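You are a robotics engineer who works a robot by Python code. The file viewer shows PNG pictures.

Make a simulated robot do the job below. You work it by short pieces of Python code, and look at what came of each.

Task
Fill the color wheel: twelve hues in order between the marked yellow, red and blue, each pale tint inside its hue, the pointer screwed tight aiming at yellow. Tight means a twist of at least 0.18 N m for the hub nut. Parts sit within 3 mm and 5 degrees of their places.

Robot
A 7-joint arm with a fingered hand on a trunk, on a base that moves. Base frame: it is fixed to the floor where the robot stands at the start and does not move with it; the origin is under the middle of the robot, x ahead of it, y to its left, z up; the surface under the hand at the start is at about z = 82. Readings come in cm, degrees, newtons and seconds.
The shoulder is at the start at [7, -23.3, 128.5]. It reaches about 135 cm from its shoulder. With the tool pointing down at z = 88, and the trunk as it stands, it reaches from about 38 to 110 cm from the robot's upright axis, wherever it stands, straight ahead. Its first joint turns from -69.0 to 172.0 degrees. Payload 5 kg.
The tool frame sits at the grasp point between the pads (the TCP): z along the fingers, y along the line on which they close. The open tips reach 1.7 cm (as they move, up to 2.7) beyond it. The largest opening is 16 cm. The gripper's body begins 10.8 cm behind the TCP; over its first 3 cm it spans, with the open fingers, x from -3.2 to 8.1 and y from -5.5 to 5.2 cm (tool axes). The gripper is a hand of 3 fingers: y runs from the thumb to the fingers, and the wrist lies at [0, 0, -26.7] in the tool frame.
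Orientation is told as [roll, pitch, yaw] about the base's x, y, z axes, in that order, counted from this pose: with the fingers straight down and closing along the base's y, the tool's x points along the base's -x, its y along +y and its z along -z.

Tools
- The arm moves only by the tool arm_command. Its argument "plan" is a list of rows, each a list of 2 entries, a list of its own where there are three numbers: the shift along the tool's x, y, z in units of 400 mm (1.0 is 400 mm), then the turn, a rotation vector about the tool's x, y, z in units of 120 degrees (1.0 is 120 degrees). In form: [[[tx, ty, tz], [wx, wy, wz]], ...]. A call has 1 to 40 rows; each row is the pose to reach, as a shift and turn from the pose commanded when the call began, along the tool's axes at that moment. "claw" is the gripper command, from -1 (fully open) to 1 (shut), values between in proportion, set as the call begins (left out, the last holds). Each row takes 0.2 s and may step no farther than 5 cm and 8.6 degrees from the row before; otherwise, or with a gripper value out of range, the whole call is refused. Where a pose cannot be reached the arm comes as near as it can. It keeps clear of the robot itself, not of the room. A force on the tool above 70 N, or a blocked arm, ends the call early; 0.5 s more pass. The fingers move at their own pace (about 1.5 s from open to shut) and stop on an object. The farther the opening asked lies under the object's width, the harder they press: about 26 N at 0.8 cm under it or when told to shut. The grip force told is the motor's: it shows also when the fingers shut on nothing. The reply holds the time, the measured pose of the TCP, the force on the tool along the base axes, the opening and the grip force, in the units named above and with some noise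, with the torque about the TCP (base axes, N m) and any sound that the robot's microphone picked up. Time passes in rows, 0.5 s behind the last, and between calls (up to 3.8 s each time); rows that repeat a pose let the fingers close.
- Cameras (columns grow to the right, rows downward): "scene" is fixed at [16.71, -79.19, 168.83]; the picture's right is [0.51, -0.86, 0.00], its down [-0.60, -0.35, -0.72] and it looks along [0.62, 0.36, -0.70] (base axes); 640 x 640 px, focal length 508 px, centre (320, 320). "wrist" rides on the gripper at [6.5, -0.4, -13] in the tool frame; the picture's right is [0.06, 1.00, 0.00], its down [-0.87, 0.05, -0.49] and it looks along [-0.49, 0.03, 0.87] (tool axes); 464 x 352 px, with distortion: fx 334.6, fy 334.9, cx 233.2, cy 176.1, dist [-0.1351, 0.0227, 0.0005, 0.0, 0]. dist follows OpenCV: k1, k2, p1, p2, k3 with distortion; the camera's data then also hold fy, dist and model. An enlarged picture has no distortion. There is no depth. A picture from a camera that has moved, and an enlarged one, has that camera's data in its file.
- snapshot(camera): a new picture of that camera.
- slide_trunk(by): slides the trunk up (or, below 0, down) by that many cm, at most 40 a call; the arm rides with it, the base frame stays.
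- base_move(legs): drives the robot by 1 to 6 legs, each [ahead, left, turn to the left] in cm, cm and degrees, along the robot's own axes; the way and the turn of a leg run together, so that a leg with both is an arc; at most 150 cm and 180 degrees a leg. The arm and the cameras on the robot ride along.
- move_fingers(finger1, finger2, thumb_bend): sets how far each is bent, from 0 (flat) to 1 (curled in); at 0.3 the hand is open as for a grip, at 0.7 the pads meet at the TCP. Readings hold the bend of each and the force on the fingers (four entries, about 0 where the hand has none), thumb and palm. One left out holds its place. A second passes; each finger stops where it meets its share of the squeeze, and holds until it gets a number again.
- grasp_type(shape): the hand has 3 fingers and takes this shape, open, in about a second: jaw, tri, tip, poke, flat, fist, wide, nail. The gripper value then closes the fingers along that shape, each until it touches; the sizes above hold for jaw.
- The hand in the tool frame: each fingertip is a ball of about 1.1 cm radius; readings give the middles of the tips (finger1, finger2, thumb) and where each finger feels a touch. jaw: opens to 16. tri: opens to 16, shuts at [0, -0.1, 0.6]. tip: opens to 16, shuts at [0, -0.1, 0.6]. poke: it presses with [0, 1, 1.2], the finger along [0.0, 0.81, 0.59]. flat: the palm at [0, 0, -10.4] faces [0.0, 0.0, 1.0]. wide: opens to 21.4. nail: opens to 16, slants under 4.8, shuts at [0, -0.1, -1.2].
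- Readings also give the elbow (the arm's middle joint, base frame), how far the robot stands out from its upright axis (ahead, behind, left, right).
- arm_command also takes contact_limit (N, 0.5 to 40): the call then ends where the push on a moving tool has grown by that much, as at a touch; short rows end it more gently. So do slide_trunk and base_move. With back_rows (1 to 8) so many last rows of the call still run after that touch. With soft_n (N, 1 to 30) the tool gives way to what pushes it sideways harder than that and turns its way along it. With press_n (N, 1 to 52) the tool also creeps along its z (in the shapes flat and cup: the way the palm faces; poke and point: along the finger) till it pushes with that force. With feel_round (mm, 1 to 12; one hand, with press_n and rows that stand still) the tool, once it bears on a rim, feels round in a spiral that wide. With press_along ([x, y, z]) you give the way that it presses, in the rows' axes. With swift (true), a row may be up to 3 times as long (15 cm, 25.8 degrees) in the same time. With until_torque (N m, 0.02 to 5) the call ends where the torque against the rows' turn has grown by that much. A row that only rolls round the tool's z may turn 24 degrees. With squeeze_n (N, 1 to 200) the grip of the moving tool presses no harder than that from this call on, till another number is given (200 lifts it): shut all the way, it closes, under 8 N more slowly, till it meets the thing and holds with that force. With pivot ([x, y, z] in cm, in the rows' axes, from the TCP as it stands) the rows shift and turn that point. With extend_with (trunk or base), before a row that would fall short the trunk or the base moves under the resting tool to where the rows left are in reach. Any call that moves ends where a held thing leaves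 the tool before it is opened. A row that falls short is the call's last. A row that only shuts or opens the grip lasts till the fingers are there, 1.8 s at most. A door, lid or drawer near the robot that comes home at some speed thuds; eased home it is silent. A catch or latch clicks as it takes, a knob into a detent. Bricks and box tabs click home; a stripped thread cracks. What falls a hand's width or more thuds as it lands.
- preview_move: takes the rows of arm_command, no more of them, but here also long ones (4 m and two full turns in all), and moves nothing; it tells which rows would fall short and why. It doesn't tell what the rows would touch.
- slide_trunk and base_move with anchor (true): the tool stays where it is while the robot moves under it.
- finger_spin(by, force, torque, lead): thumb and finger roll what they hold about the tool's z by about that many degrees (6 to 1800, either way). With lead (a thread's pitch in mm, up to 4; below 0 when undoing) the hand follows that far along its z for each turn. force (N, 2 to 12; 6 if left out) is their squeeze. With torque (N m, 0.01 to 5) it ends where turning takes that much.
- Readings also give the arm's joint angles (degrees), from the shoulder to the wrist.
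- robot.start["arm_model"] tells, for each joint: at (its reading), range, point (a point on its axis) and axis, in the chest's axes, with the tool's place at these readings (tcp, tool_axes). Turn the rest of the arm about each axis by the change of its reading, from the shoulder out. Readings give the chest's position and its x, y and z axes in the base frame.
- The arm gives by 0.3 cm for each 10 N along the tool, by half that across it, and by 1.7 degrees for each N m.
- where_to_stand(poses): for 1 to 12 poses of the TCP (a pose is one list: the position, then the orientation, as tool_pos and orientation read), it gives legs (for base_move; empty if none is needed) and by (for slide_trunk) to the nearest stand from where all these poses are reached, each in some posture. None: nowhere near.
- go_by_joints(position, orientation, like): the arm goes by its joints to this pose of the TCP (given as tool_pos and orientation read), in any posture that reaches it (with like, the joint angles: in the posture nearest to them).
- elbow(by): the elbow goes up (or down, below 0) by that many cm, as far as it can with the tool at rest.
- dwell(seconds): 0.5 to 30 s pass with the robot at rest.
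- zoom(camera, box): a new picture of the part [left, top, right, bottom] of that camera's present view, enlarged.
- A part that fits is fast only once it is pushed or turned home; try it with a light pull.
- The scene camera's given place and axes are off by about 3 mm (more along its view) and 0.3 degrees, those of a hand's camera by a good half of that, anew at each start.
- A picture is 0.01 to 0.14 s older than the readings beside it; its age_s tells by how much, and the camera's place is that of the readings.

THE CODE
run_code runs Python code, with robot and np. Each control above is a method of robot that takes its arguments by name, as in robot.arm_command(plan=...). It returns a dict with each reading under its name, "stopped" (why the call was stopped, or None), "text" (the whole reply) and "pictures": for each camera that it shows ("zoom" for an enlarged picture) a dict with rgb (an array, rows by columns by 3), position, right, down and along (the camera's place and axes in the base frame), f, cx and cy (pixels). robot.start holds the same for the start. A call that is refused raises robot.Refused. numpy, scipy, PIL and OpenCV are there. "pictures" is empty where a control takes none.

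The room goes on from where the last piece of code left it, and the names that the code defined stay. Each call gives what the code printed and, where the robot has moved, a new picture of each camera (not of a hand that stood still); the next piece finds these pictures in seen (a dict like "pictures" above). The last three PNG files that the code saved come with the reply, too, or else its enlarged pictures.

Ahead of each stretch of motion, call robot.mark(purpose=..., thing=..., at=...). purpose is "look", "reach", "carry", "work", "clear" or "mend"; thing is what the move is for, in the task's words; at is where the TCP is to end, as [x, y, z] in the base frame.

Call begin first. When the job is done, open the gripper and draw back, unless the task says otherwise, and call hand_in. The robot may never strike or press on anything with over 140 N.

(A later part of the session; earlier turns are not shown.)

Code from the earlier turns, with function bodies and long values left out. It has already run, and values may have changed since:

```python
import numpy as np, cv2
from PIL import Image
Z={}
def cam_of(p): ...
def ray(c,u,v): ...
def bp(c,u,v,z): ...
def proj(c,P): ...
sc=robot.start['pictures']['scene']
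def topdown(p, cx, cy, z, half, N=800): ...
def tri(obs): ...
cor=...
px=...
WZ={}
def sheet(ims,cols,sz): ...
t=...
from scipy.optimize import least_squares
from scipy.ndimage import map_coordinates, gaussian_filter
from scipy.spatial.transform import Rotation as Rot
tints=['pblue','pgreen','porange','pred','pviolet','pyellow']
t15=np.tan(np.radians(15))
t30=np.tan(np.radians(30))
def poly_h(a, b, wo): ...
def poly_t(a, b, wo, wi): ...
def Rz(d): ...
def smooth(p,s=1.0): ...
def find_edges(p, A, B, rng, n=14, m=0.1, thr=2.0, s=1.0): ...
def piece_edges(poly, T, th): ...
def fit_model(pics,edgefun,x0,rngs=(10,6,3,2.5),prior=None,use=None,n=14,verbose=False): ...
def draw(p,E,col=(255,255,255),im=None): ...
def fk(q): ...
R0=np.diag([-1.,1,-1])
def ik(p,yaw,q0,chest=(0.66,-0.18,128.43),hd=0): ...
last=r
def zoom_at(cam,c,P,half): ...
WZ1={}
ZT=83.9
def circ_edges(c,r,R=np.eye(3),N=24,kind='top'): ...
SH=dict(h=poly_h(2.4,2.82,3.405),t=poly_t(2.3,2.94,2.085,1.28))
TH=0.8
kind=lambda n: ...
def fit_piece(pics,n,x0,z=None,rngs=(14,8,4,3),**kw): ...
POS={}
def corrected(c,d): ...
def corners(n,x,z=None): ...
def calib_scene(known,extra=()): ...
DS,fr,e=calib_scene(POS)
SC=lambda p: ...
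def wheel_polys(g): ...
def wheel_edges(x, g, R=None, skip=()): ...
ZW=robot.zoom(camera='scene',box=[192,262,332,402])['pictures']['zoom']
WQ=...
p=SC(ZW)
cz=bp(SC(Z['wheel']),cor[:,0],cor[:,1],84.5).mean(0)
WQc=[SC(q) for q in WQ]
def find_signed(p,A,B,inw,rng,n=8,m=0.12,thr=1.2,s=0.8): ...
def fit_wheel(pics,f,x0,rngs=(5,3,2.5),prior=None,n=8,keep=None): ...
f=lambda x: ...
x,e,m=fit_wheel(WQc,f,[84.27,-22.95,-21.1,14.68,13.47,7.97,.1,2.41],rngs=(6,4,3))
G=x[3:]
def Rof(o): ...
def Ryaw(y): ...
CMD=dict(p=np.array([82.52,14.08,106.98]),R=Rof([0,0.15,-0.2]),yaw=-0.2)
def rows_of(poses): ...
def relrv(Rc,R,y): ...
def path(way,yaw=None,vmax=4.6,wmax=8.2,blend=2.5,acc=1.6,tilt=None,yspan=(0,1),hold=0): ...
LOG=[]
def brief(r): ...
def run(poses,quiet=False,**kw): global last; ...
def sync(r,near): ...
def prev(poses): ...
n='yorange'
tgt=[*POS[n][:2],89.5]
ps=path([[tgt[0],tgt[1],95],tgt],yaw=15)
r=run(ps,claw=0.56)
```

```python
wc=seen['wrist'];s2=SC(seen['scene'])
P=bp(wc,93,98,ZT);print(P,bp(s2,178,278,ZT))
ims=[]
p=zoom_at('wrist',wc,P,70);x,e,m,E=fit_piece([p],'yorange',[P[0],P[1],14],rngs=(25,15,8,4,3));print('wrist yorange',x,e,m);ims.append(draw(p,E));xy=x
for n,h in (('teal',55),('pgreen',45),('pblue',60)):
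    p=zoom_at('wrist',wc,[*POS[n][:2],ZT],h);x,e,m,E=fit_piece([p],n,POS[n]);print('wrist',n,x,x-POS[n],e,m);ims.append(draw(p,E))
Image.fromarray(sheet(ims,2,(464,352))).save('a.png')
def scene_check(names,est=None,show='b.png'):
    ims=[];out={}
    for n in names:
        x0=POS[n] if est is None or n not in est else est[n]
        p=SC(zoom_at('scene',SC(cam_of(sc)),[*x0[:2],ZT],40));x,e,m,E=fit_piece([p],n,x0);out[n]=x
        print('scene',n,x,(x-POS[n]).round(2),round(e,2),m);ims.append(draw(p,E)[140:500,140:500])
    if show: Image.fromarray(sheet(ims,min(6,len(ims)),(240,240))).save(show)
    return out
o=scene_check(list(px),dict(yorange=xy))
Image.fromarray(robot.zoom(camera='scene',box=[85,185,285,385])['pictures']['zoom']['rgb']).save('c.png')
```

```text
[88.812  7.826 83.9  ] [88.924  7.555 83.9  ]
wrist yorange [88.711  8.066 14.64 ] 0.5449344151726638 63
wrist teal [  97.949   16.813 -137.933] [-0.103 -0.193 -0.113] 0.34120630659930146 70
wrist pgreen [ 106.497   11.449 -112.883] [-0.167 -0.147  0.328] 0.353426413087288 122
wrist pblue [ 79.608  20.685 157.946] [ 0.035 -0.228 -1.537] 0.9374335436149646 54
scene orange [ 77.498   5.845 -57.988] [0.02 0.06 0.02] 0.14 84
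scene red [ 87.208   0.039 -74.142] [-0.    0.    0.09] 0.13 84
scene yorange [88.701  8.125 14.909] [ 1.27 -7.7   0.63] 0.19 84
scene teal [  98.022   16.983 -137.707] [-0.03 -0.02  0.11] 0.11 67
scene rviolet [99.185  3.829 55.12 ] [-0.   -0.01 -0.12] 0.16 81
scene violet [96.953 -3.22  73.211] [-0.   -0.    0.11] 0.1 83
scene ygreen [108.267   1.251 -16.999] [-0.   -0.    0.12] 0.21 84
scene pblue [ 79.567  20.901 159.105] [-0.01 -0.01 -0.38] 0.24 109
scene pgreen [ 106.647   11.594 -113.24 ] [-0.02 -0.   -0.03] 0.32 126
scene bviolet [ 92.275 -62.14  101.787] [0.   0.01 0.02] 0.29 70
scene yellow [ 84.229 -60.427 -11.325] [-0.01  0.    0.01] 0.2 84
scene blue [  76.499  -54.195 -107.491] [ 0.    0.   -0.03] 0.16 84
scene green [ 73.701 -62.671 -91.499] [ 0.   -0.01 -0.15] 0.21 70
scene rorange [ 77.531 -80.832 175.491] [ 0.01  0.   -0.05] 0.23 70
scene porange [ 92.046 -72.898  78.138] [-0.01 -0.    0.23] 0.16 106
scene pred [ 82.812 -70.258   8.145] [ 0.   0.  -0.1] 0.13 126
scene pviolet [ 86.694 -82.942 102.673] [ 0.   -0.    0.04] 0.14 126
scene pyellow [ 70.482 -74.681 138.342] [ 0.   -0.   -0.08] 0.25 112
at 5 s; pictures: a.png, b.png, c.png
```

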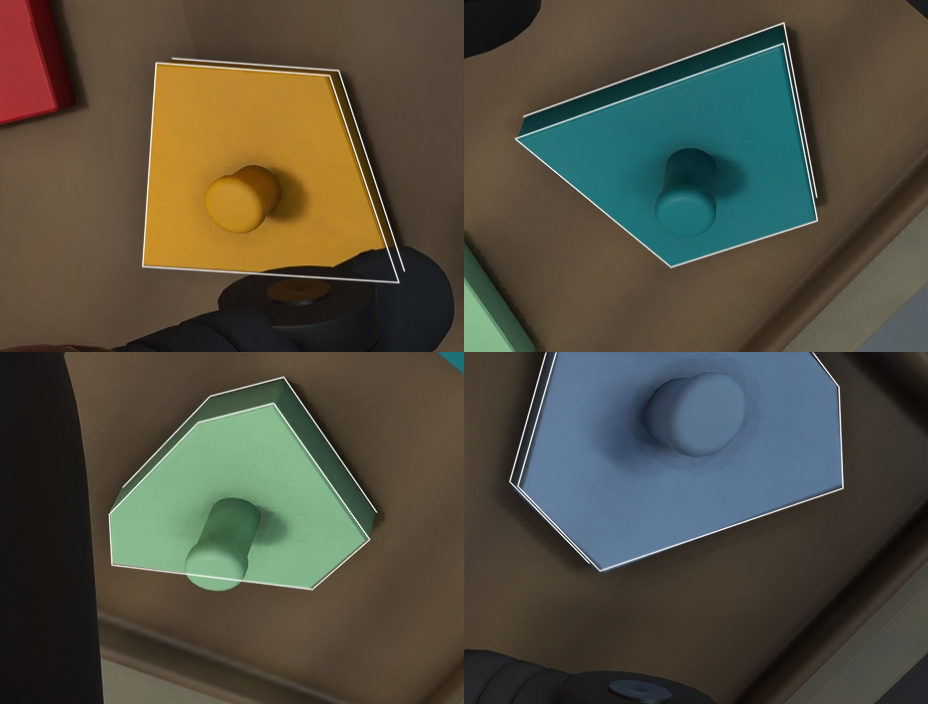

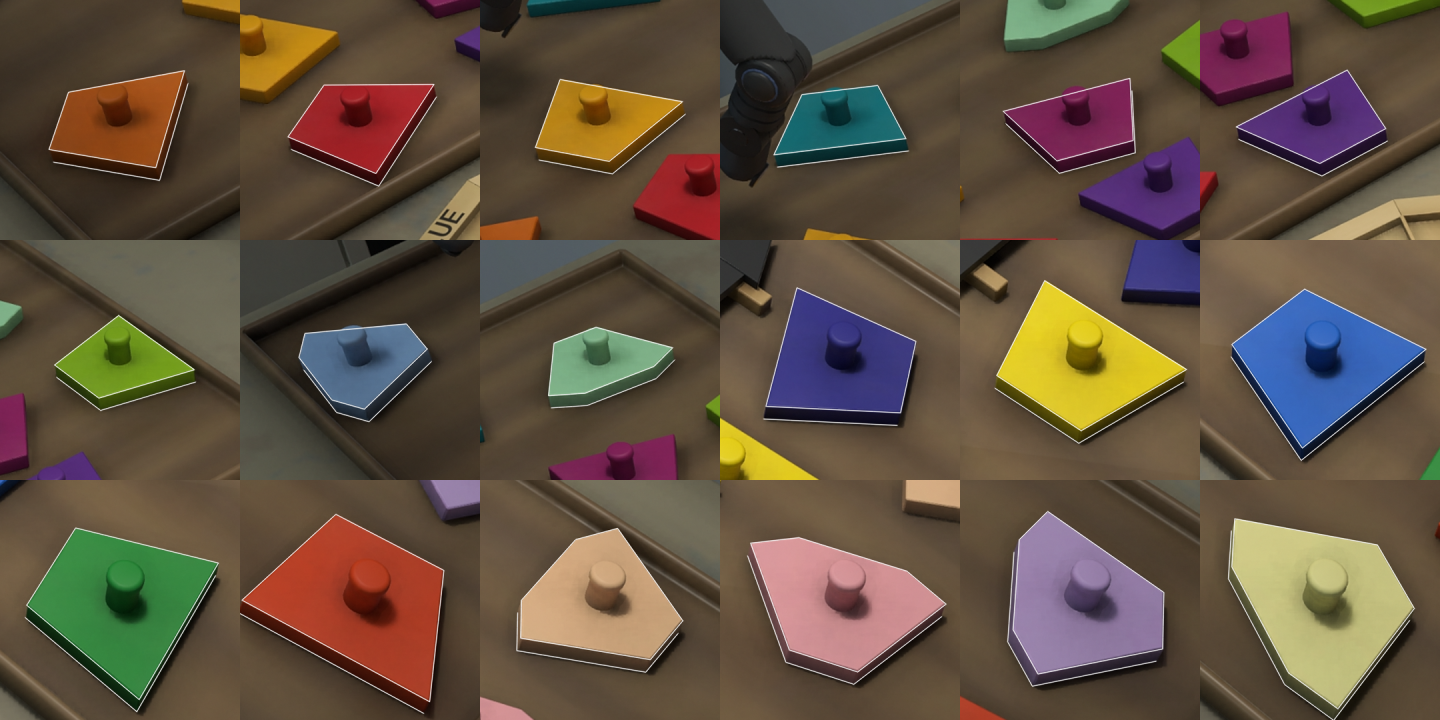

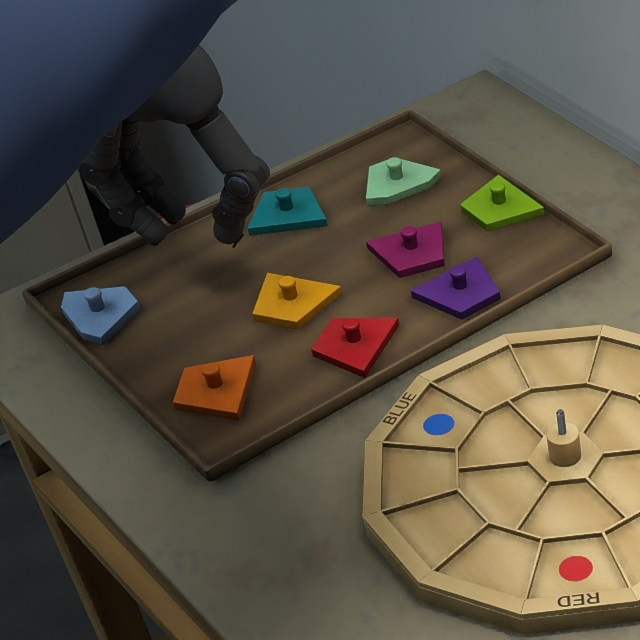

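```python
POS['yorange']=o['yorange'].copy()
# wrist camera: correction in its own axes
DW=np.zeros(6)
def WC(c,d=None):
    d=DW if d is None else d
    c=dict(c);M=np.stack([c['right'],c['down'],c['along']],1)
    c['position']=c['position']+M@d[:3];M2=M@Rot.from_rotvec(np.radians(d[3:6])).as_matrix()
    c['right'],c['down'],c['along']=M2.T
    return c
def notdark(p,uv,x=None):
    # drop edge points that lie on or beside the dark fingers
    if '_dark' not in p:
        a=cv2.GaussianBlur(p['rgb'],(0,0),1.5).astype(int);mx=a.max(-1);mn=a.min(-1)
        d=((mx<75)&(a[...,2]>=a[...,0]-2)&(mx-mn<20)).astype(np.uint8)
        d=cv2.morphologyEx(d,cv2.MORPH_OPEN,np.ones((9,9),np.uint8))
        p['_dark']=cv2.dilate(d,np.ones((11,11),np.uint8))
    H,Wd=p['_dark'].shape
    return p['_dark'][np.clip(uv[:,1].astype(int),0,H-1),np.clip(uv[:,0].astype(int),0,Wd-1)]==0
def edge_obs(p,n,x0):
    f=lambda x:piece_edges(SH[kind(n)],(Rz(x[2]),np.array([x[0],x[1],x[3]])),TH)
    x,e,m=fit_model([p],f,x0,rngs=(10,6,3,3),use=notdark)
    out=[]
    for ei,(A,B,k,nr) in enumerate(f(x)):
        if k!='top': continue
        M=find_edges(p,A,B,2.5)
        if len(M): M=M[notdark(p,M[:,1:3])]
        if len(M): out.append((ei,M))
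    return x,e,out
OBS=[]  # (view id, cam, key, name, edges)
def add_obs(vid,p,n,key=None,x0=None):
    x0=POS[n] if x0 is None else x0
    x,e,out=edge_obs(WC(p),n,[*x0,ZT]);OBS.append((vid,cam_of({k:v for k,v in p.items() if k[0]!='_'}),key or n,n,out,x));return x,e
for n in WZ:
    if n!='yorange': add_obs(0,WZ[n],n)
for n in WZ1:
    if n!='yorange': add_obs(1,WZ1[n],n)
for n,h in (('teal',55),('pgreen',45),('pblue',60),('yorange',70)):
    print(n,add_obs(2,zoom_at('wrist',wc,[*POS[n][:2],ZT],h),n))
def bundle(verbose=True):
    keys=sorted({o[2] for o in OBS});vids=sorted({o[0] for o in OBS})
    x0={o[2]:o[5][:3] for o in OBS}
    v0=np.r_[DW,ZT,0,0,np.concatenate([x0[k] for k in keys]),np.zeros(6*len(vids))]
    def res(v):
        r=[v[:3]/0.2,v[3:6]/0.2,v[7:9]/0.05];V=v[9+3*len(keys):].reshape(-1,6)
        r+=[V[:,:3].ravel()/0.04,V[:,3:].ravel()/0.06]
        for vid,c,key,n,out,_ in OBS:
            cc=corrected(WC(c,v[:6]),V[vids.index(vid)]);x=v[9+3*keys.index(key):][:3]
            E=piece_edges(SH[kind(n)]*(1+v[7+(n in tints)]),(Rz(x[2]),np.array([x[0],x[1],v[6]])),TH)
            for ei,M in out:
                A,B=E[ei][:2];r.append(((proj(cc,A+(B-A)*M[:,:1])-M[:,1:3])*M[:,3:5]).sum(1)/np.sqrt(len(M))/0.7)
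        return np.concatenate(r)
    s=least_squares(res,v0,loss='soft_l1');v=s.x
    C=np.linalg.inv(s.jac.T@s.jac)
    if verbose: print('DW',v[:6],'z',v[6],'scale',v[7:9],'sd',np.sqrt(np.diag(C))[:9],'cost',s.cost,'\nviews',v[9+3*len(keys):].reshape(-1,6))
    return v,{k:v[9+3*i:12+3*i] for i,k in enumerate(keys)}
v,kp=bundle()
for k in kp: print(k,kp[k],kp[k]-POS[k])
```

```text
teal (array([  98.072,   16.816, -137.869,   83.776]), np.float64(0.2494615368091905))
pgreen (array([ 106.708,   11.415, -113.144,   83.723]), np.float64(0.1561715067801751))
pblue (array([ 79.549,  20.505, 159.357,  84.477]), np.float64(0.1927437924500367))
yorange (array([88.775,  7.966, 14.838, 83.677]), np.float64(0.1031941468825055))
DW [ 0.099  0.146  0.072 -0.001 -0.281 -0.053] z 83.82504355085074 scale [0.002 0.005] sd [0.201 0.233 0.213 0.09  0.156 0.163 0.254 0.003 0.003] cost 40.726334955701894 
views [[ 0.021  0.     0.022  0.12   0.068 -0.019]
 [-0.001 -0.02   0.    -0.014 -0.002 -0.01 ]
 [-0.02   0.02  -0.022 -0.06  -0.173  0.026]]
orange [ 77.657   5.745 -58.082] [ 0.176 -0.041 -0.076]
pblue [ 79.759  20.821 159.623] [ 0.186 -0.091  0.14 ]
pgreen [ 106.92    11.442 -113.204] [ 0.257 -0.154  0.008]
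red [ 87.394  -0.146 -74.279] [ 0.182 -0.18  -0.045]
rviolet [99.428  3.656 55.257] [ 0.242 -0.179  0.013]
teal [  98.27    16.869 -137.799] [ 0.218 -0.137  0.021]
violet [97.197 -3.435 73.123] [ 0.242 -0.215  0.018]
ygreen [108.559   1.05  -17.117] [ 0.287 -0.204 -0.001]
yorange [88.931  8.053 14.6  ] [ 0.23  -0.072 -0.309]
at 5 s; pictures: 083_zoom.png, 084_zoom.png, 085_zoom.png
```

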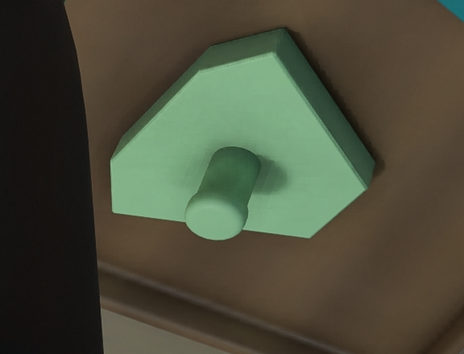

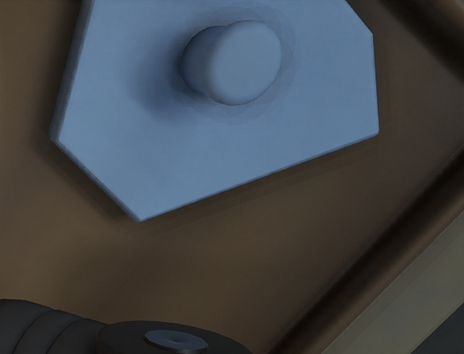

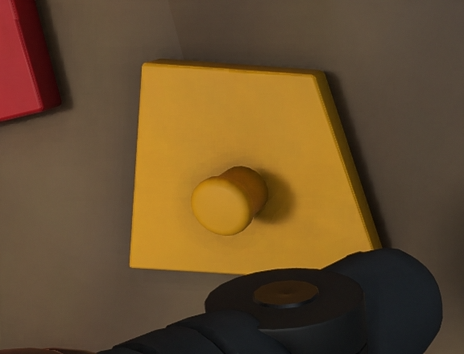

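```python
sync(last,15)
POS['yorange']=np.array([88.8,8.05,14.8])
def grasp_xy(xy,yaw,off=(0,0.2)):
    return np.array(xy[:2])-(Ryaw(yaw)@np.array([off[0],off[1],0]))[:2]
g=grasp_xy(POS['yorange'],15)
robot.mark(purpose='reach',thing='yellow-orange hue piece',at=[g[0],g[1],85.8])
r=run(path([[*g,89.3],[*g,86.3]],vmax=3,blend=1.2),claw=0.66)
print(r['fingertips'])
def tool_T(r): return Rof(r['orientation']),np.array(r['tool_pos'])
wc=r['pictures']['wrist'];p=zoom_at('wrist',wc,[*POS['yorange'][:2],ZT],105)
x,e,out=edge_obs(p,'yorange',[*POS['yorange'],ZT]);print(x,e)
R,t=tool_T(r);im=p['rgb'].copy()
for ft in r['fingertips']:
    P=R@ft+t;uv=proj(p,P);rad=1.1*p['f']/((P-p['position'])@p['along']);cv2.circle(im,tuple(np.round((uv-.5)*16).astype(int)),int(rad*16),(0,255,0),1,cv2.LINE_AA,4)
Image.fromarray(cv2.resize(im,None,fx=2,fy=2,interpolation=cv2.INTER_CUBIC)).save('a.png')
Image.fromarray(zoom_at('scene',SC(cam_of(sc)),[*g,85],40)['rgb']).save('b.png')
```

```text
t 6.5 pos [88.98, 7.71, 86.28] ori [-0.3, -0.1, 15.1] F [-0.5, -1.0, 1.3] M [0.01, -0.02, -0.02] gap 2.63 gf 0.0 q [104.3, 9.2, -117.7, 95.6, -63.6, 11.2, 70.5] stop None
   meas-cmd [ 0.13 -0.15 -0.02] [-0.26 -0.17 -0.  ]
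    ["joints allow a turn about the tool's z of: [100.0, -250.0]"]
[[1.51, 2.41, 0.68], [-1.44, 2.48, 0.64], [-0.01, -2.49, 0.49]]
Traceback (most recent call last):
  File "code17", line 11, in <module>
    wc=r['pictures']['wrist'];p=zoom_at('wrist',wc,[*POS['yorange'][:2],ZT],105)
       ~~~~~~~~~~~~~^^^^^^^^^
KeyError: 'wrist'
at 7 s; pictures: scene, wrist
```

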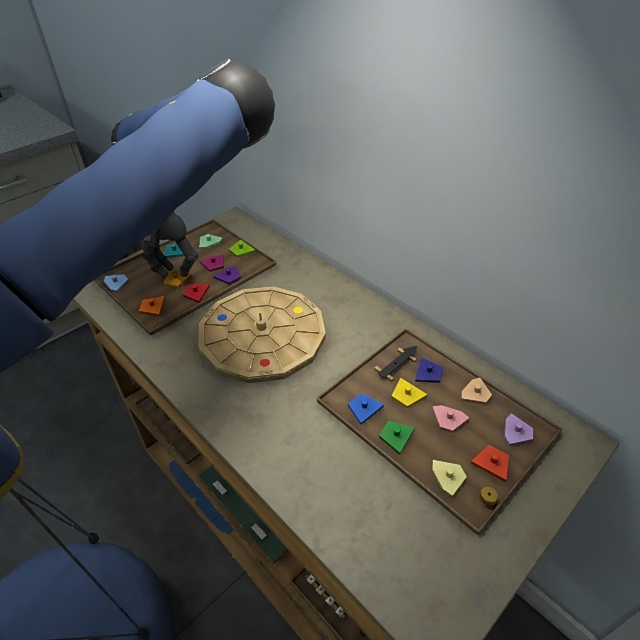

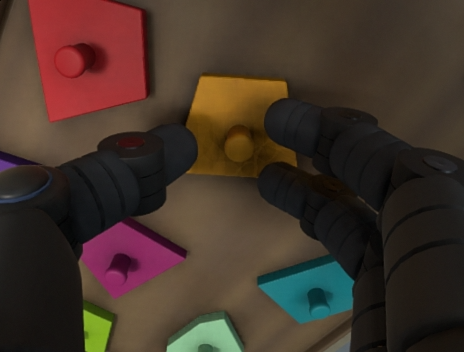

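```python
def snapw():
    r=robot.snapshot(camera='wrist');return r['pictures']['wrist'],r
wc,rs=snapw();print(rs['text']);print(cam_of(wc),cam_of(seen['wrist']))
p=zoom_at('wrist',wc,[*POS['yorange'][:2],ZT],85)
x,e,out=edge_obs(p,'yorange',[*POS['yorange'],ZT]);print(x,e)
def tool_T(r): return Rof(r['orientation']),np.array(r['tool_pos'])
def show_tips(p,r,im=None):
    R,t=tool_T(r);im=p['rgb'].copy() if im is None else im
    for ft in r['fingertips']:
        P=R@ft+t;uv=proj(p,P);rad=1.1*p['f']/((P-p['position'])@p['along']);cv2.circle(im,tuple(int(a) for a in np.round((uv-.5)*16)),int(rad*16),(0,255,0),1,cv2.LINE_AA,4)
    return im
im=show_tips(p,last);draw(p,piece_edges(SH['h'],(Rz(x[2]),x[[0,1,3]]),TH),im=im)
Image.fromarray(cv2.resize(im,None,fx=2,fy=2,interpolation=cv2.INTER_CUBIC)).save('a.png')
Image.fromarray(zoom_at('scene',SC(cam_of(sc)),[*g,85],40)['rgb']).save('b.png')
R,t=tool_T(last);print('knob in tool',R.T@(x[[0,1,3]]-t))
```

```text
taken
{'position': array([82.68,  5.66, 99.49]), 'right': array([-0.319,  0.948, -0.002]), 'down': array([0.824, 0.279, 0.494]), 'along': array([ 0.469,  0.156, -0.869]), 'f': 334.6, 'cx': 233.2, 'cy': 176.1, 'fy': 334.9, 'dist': array([-0.135,  0.023,  0.001,  0.   ,  0.   ]), 'model': 'radial', 'age_s': 0.037} {'position': array([82.68,  5.66, 99.49]), 'right': array([-0.319,  0.948, -0.002]), 'down': array([0.824, 0.279, 0.494]), 'along': array([ 0.469,  0.156, -0.869]), 'f': 334.6, 'cx': 233.2, 'cy': 176.1, 'fy': 334.9, 'dist': array([-0.135,  0.023,  0.001,  0.   ,  0.   ]), 'model': 'radial', 'age_s': 0.037}
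[88.723  7.972 14.723 83.904] 0.14798165237833705
knob in tool [0.184 0.332 2.374]
at 7 s; pictures: a.png, b.png
```

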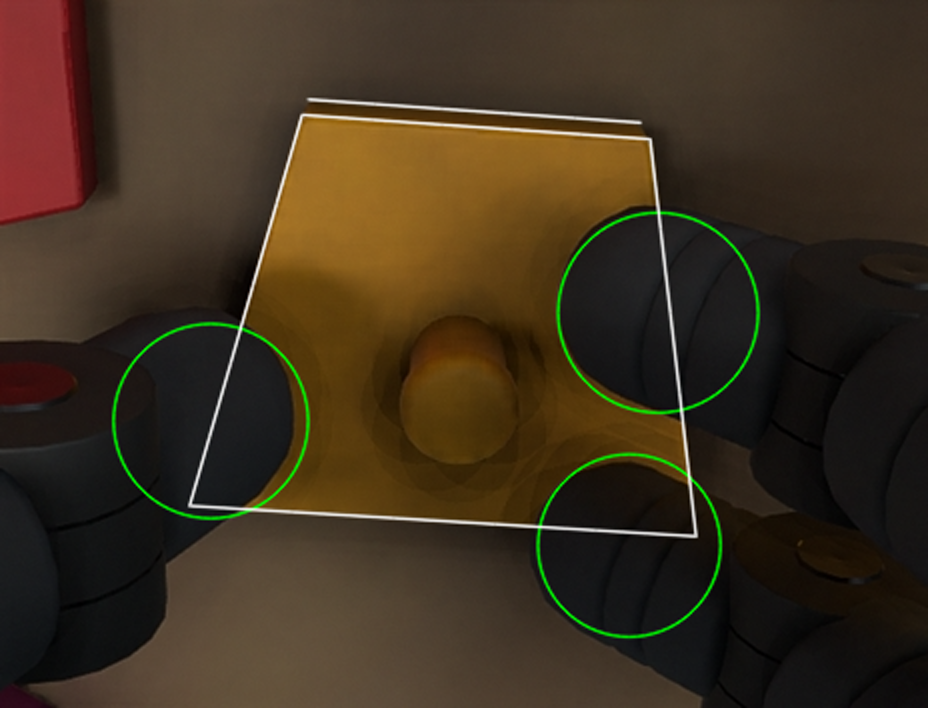

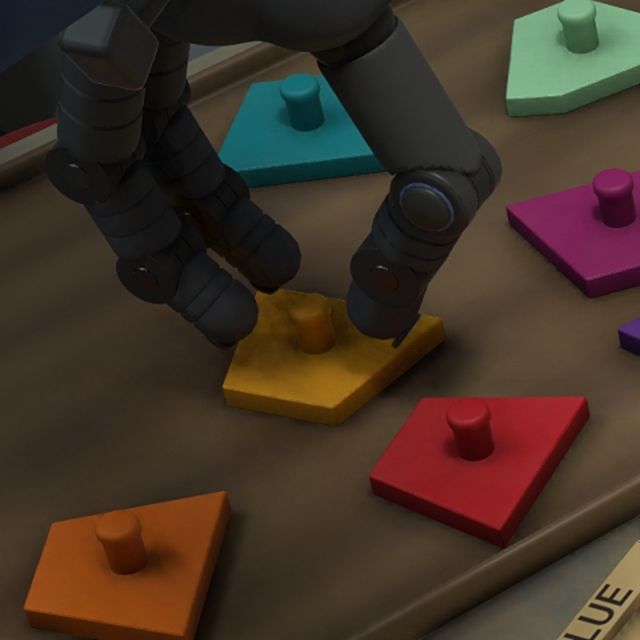

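```python
d=(Ryaw(15)@np.array([0.16,0.1,0]))[:2]
t=CMD['p']+[d[0],d[1],0];t[2]=85.75
r=run(path([t],vmax=0.3,acc=0.5),contact_limit=2.5)
print(r['finger forces'])
r=run([(CMD['p'],CMD['R'],CMD['yaw'])]*3,claw=1,squeeze_n=12);print(r['text'])
def closeup(name='a.png',half=85,P=None):
    wc,_=snapw();R,t=tool_T(last);P=t+R@[0,0,1.9] if P is None else P
    p=zoom_at('wrist',wc,P,half)
    if name: Image.fromarray(cv2.resize(p['rgb'],None,fx=2,fy=2,interpolation=cv2.INTER_CUBIC)).save(name)
    return p
p=closeup();x,e,out=edge_obs(p,'yorange',[*POS['yorange'],ZT]);print(x,e)
R,t=tool_T(last);print('knob in tool',R.T@(x[[0,1,3]]-t))
Image.fromarray(zoom_at('scene',SC(cam_of(sc)),[*g,85],40)['rgb']).save('b.png')
```

```text
t 7.3 pos [88.67, 7.82, 85.73] ori [-0.3, -0.1, 15.1] F [-0.4, -0.6, 0.2] M [-0.03, 0.0, 0.02] gap 2.63 gf 0.0 q [103.9, 9.1, -117.8, 95.6, -63.5, 10.7, 70.6] stop None
   meas-cmd [-0.   -0.09 -0.02] [-0.26 -0.17 -0.  ]
    ["joints allow a turn about the tool's z of: [100.0, -250.0]"]
[0.1, 0.0, 0.0, 0.0, 0.1, 0.0]
t 9.4 pos [88.65, 7.77, 85.83] ori [-0.3, -0.1, 15.1] F [-0.2, -0.1, 1.6] M [0.02, 0.01, 0.02] gap 0.0 gf 8.2 q [103.9, 9.1, -117.8, 95.6, -63.5, 10.7, 70.6] stop None
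   meas-cmd [-0.02 -0.14  0.08] [-0.26 -0.17 -0.  ]
    ['mean force: [-0.09, 0.03, 0.45]', 'touch: [[0.66, 0.39, 0.63], [-0.63, 0.52, 0.64], [-0.02, 0.15, 0.51]]', "joints allow a turn about the tool's z of: [100.0, -250.0]"]
time: 9.4
tool_pos: [88.65, 7.77, 85.83]
orientation: [-0.3, -0.1, 15.1]
contact_force: [-0.2, -0.1, 1.6]
mean force: [-0.09, 0.03, 0.45]
moment: [0.02, 0.01, 0.02]
finger_gap: 0.0
grasp_force: 8.2
shape: tip
bend: [0.72, 0.72, 0.72]
finger forces: [2.1, 2.2, 0.1, 0.0, 2.9, 0.0]
fingertips: [[1.42, 0.56, 0.47], [-1.52, 0.58, 0.5], [-0.01, -0.69, 0.29]]
touch: [[0.66, 0.39, 0.63], [-0.63, 0.52, 0.64], [-0.02, 0.15, 0.51]]
joint angles: [103.9, 9.1, -117.8, 95.6, -63.5, 10.7, 70.6]
elbow: [76.08, -28.89, 140.17]
joints allow a turn about the tool's z of: [100.0, -250.0]
trunk travel left (down, up): [-67.5, 26.5]
robot x, y, heading: [14.44, -0.05, -0.2]
stands out: [79.0, 28.0, 28.0, 37.5]
chest position: [14.88, -0.19, 128.2]
chest axes: [[1.0, -0.0018, -0.0051], [0.0018, 1.0, 0.0019], [0.0051, -0.0019, 1.0]]
[89.82   7.912 13.09  80.731] 0.21074208238763675
knob in tool [-1.158 -0.141  5.101]
at 9 s; pictures: scene, wrist, a.png, b.png
```

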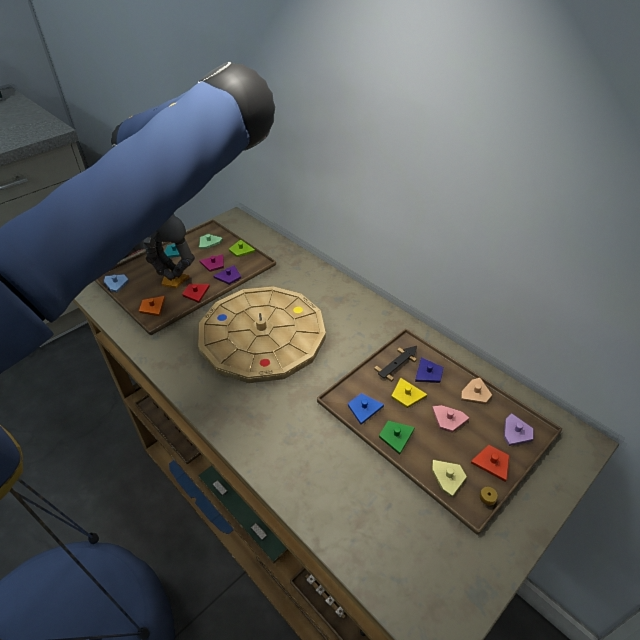

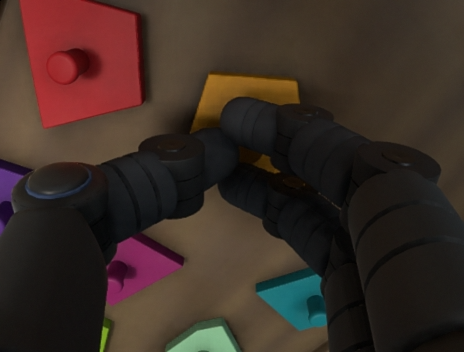

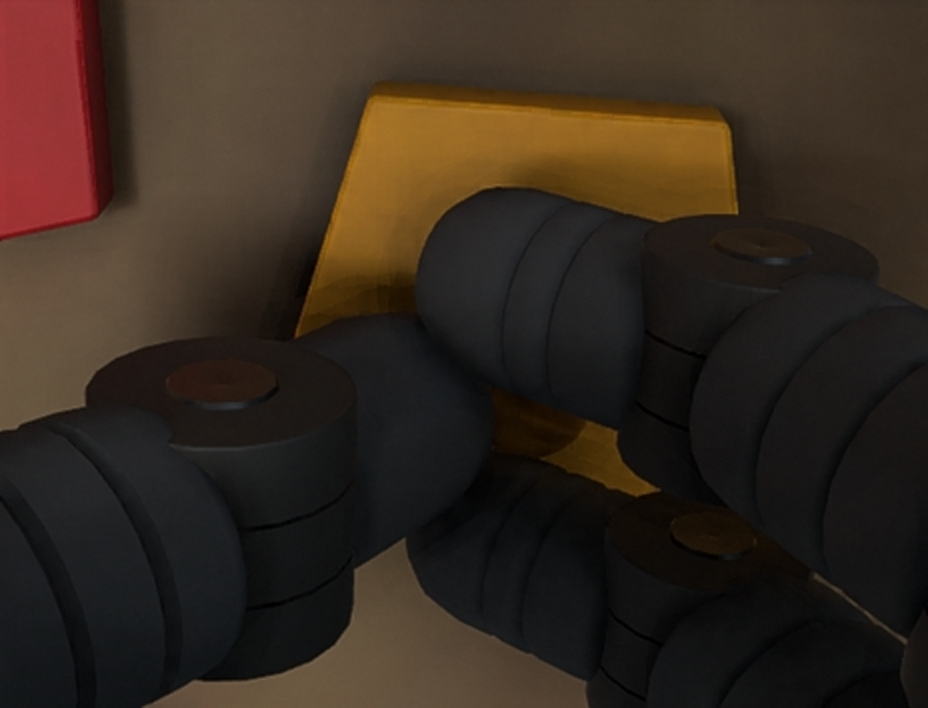

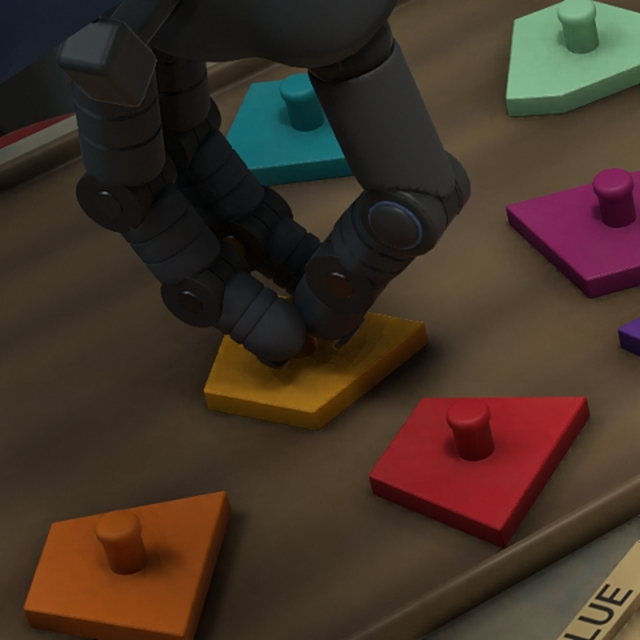

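```python
def pose6(x): return Rot.from_rotvec(np.radians([x[4],x[5],0])).as_matrix()@Rz(x[2]),np.array([x[0],x[1],x[3]])
pw=closeup(None,70);ps_=SC(zoom_at('scene',SC(cam_of(sc)),[*g,84.5],36))
f=lambda x:piece_edges(SH['h'],pose6(x),TH)
x,e,m,E=fit_piece([ps_],'yorange',[88.6,8.7,14],rngs=(20,10,5,3),use=notdark);print('scene flat',x,e,m)
x6,e,m=fit_model([ps_],f,[*x,ZT,0,0],rngs=(5,3,3),use=notdark);print('scene 6',x6,e,m)
xw,e,m,Ew=fit_piece([pw],'yorange',x,rngs=(20,10,5,3),use=notdark);print('wrist flat',xw,e,m)
xb,e,m=fit_model([ps_,pw],f,x6,rngs=(10,5,3,3),use=notdark);print('both',xb,e,m)
R,t=tool_T(last);print('knob in tool',R.T@(xb[[0,1,3]]-t),R.T@(np.r_[xw[:2],ZT]-t))
Image.fromarray(draw(ps_,f(xb))).save('a.png')
Image.fromarray(cv2.resize(show_tips(pw,last,draw(pw,f(xb))),None,fx=2,fy=2)).save('b.png')
```

```text
scene flat [88.217  8.497 14.211] 0.19402945590348816 69
scene 6 [88.098  8.348 14.335 84.044  0.038  0.12 ] 0.19854654664434068 69
wrist flat [88.258  8.416 14.269] 0.21703354043115755 42
both [88.259  8.414 13.79  83.886 -1.704 -0.287] 0.258990680608046 104
knob in tool [0.213 0.734 1.94 ] [0.213 0.736 1.926]
at 9 s; pictures: a.png, b.png
```

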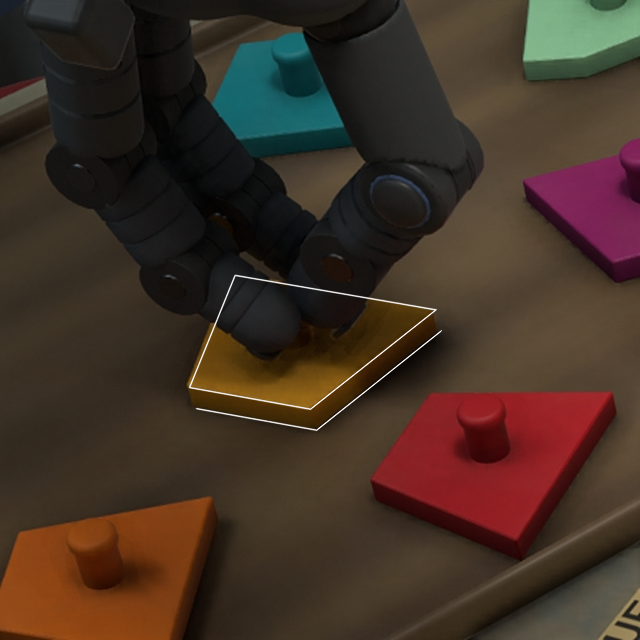

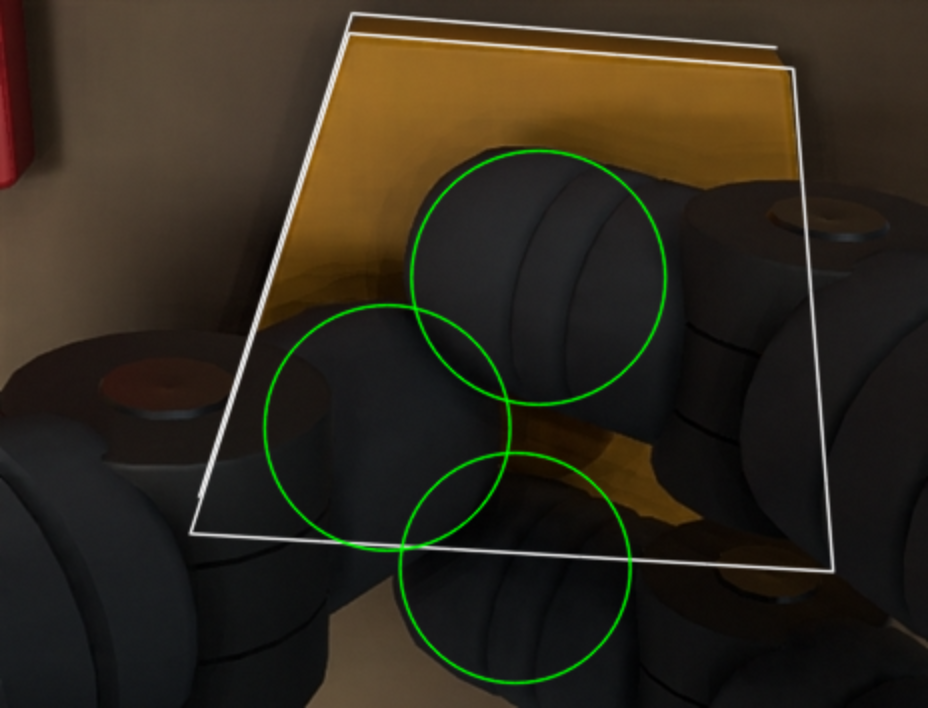

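```python
robot.mark(purpose='carry',thing='yellow-orange hue piece',at=[91.2,-31.5,86.0])
t=CMD['p']+[0,0,2.5]
r=run(path([t],vmax=1.2,hold=2));print(r['fingertips'],r['finger forces'])
pw=closeup(None,70);ps_=SC(zoom_at('scene',SC(cam_of(sc)),[*g,87],36))
x,e,m,E=fit_piece([ps_],'yorange',[88.22,8.5,14],z=ZT+2.45,rngs=(20,10,5,3),use=notdark);print('scene flat',x,e,m)
x6,e,m=fit_model([ps_],f,[*x,ZT+2.45,0,0],rngs=(10,5,3,3),use=notdark);print('scene 6',x6,e,m)
xw,e,m,Ew=fit_piece([pw],'yorange',x,z=ZT+2.45,rngs=(20,10,5,3),use=notdark);print('wrist flat',xw,e,m)
xb,e,m=fit_model([ps_,pw],f,x6,rngs=(10,5,3,3),use=notdark);print('both',xb,e,m)
R,t=tool_T(last);print('knob in tool',R.T@(xb[[0,1,3]]-t),R.T@(np.r_[xw[:2],ZT+2.45]-t))
Image.fromarray(draw(ps_,f(x6))).save('a.png')
Image.fromarray(cv2.resize(draw(pw,Ew),None,fx=2,fy=2)).save('b.png')
```

```text
t 10.8 pos [88.72, 7.81, 88.26] ori [-0.3, -0.1, 15.1] F [-0.2, 0.9, -0.7] M [0.0, 0.01, 0.02] gap 0.0 gf 12.1 q [105.6, 9.3, -117.2, 96.3, -64.2, 12.2, 70.9] stop None
   meas-cmd [ 0.05 -0.1   0.01] [-0.26 -0.17 -0.  ]
    ['mean force: [-0.06, 0.31, 0.2]', "joints allow a turn about the tool's z of: [100.0, -250.0]"]
[[1.47, 0.53, 0.53], [-1.54, 0.43, 0.52], [0.02, -0.55, 0.26]] [0.1, 0.0, 0.0, 0.0, 0.0, 0.0]
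scene flat [87.924  8.865 19.715] 0.5845098221040308 20
scene 6 [92.465 14.567 20.515 80.931  4.826 -3.526] 0.3531279568701924 18
wrist flat [87.721  8.728 13.527] 0.06644025579650976 4
both [94.793 17.565 24.863 77.882 -0.889 -7.646] 0.21900828161989702 18
knob in tool [-8.386  7.891 10.351] [0.729 1.156 1.903]
at 11 s; pictures: scene, wrist, a.png, b.png
```

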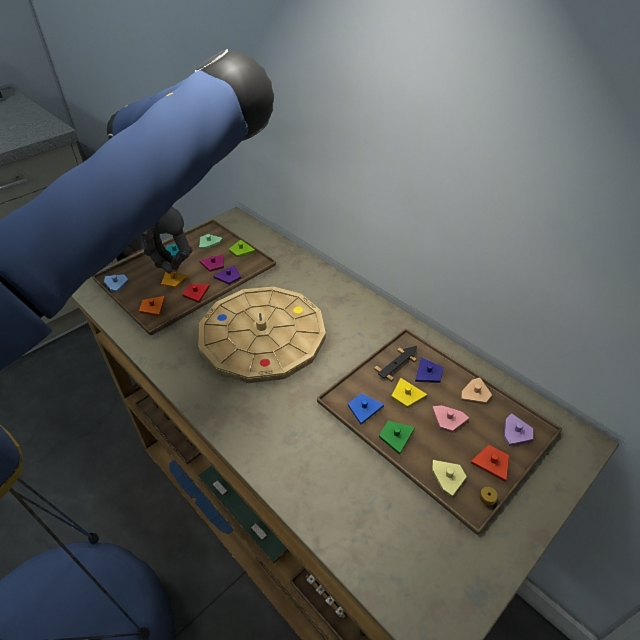

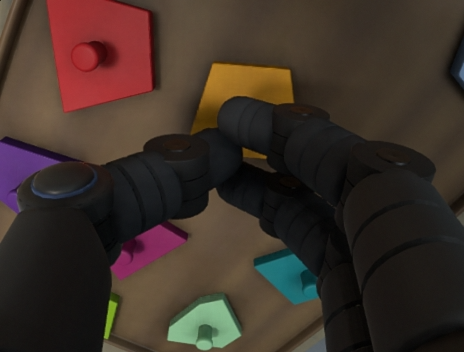

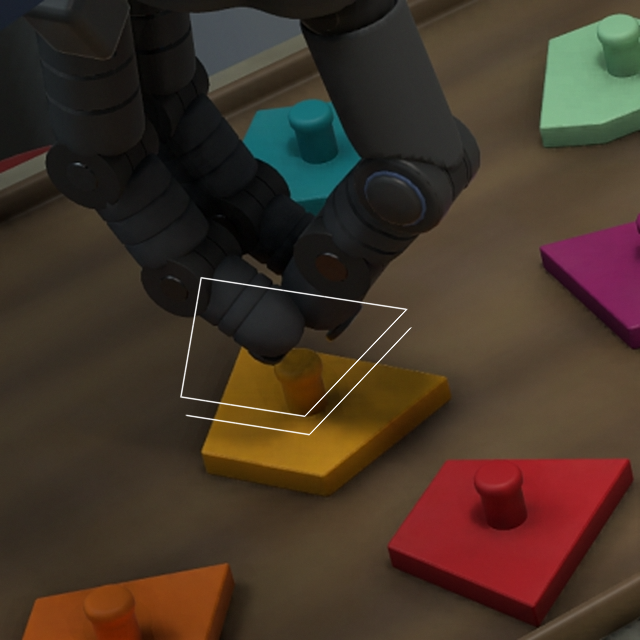

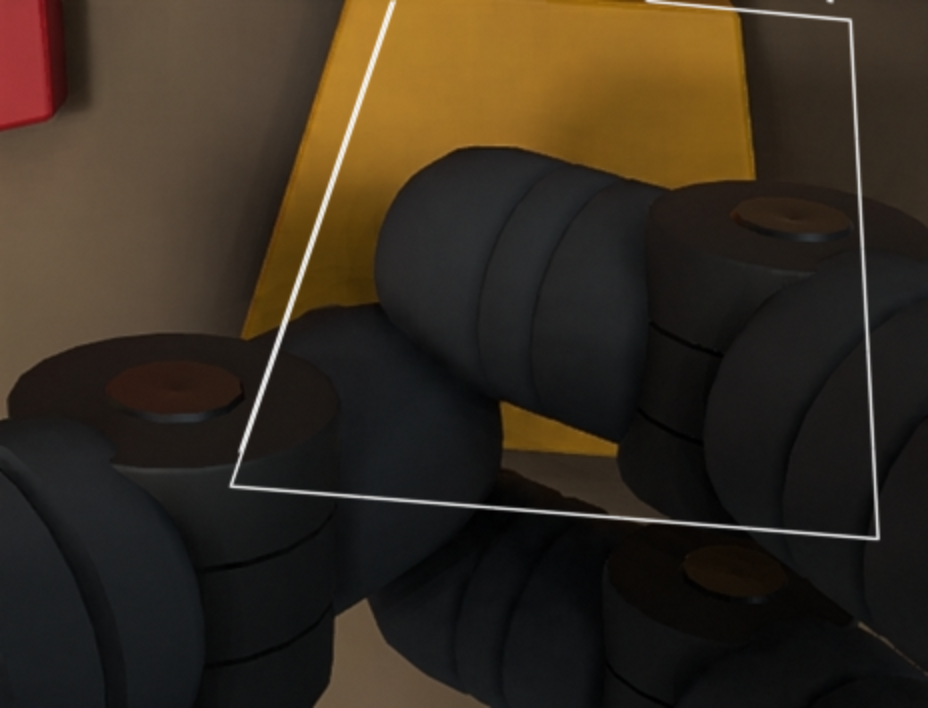

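```python
wc,_=snapw()
pr=zoom_at('wrist',wc,[*POS['red'][:2],84.6],62)
xr,e,out=edge_obs(pr,'red',[*POS['red'],ZT]);print(xr,e)
pv=zoom_at('wrist',wc,[*POS['pgreen'][:2],84.6],36)
xv,e,out=edge_obs(pv,'pgreen',[*POS['pgreen'],ZT]);print(xv,e)
sr=SC(zoom_at('scene',SC(cam_of(sc)),[*POS['yellow'][:2],84.6],16))
def kn(p,x,h=1.3,rc=0.69,rs=0.62):
    im=p['rgb'].copy();im=cv2.resize(im,None,fx=2,fy=2,interpolation=cv2.INTER_CUBIC)
    for hh,rr,col in((0,rs,(0,255,0)),(h,rc,(255,255,255))):
        a=np.linspace(0,2*np.pi,40);P=np.c_[x[0]+rr*np.cos(a),x[1]+rr*np.sin(a),x[3]+hh+0*a]
        for q in proj(p,P)*2-.5: cv2.circle(im,(int(round(q[0])),int(round(q[1]))),1,col,-1)
    return im
Image.fromarray(np.hstack([kn(pr,xr),kn(pv,xv)])).save('a.png')
Image.fromarray(kn(sr,[*POS['yellow'],ZT])).save('b.png')
o=scene_check(['yorange'],dict(yorange=[88.22,8.5,14.2]),show=None);POS['yorange']=o['yorange']
```

```text
[ 87.258  -0.021 -74.159  83.854] 0.06238705096914255
[ 106.463   11.387 -116.096   84.013] 0.6649498664616933
scene yorange [88.168  8.554 14.287] [-0.63  0.5  -0.51] 0.15 84
at 11 s; pictures: a.png, b.png
```

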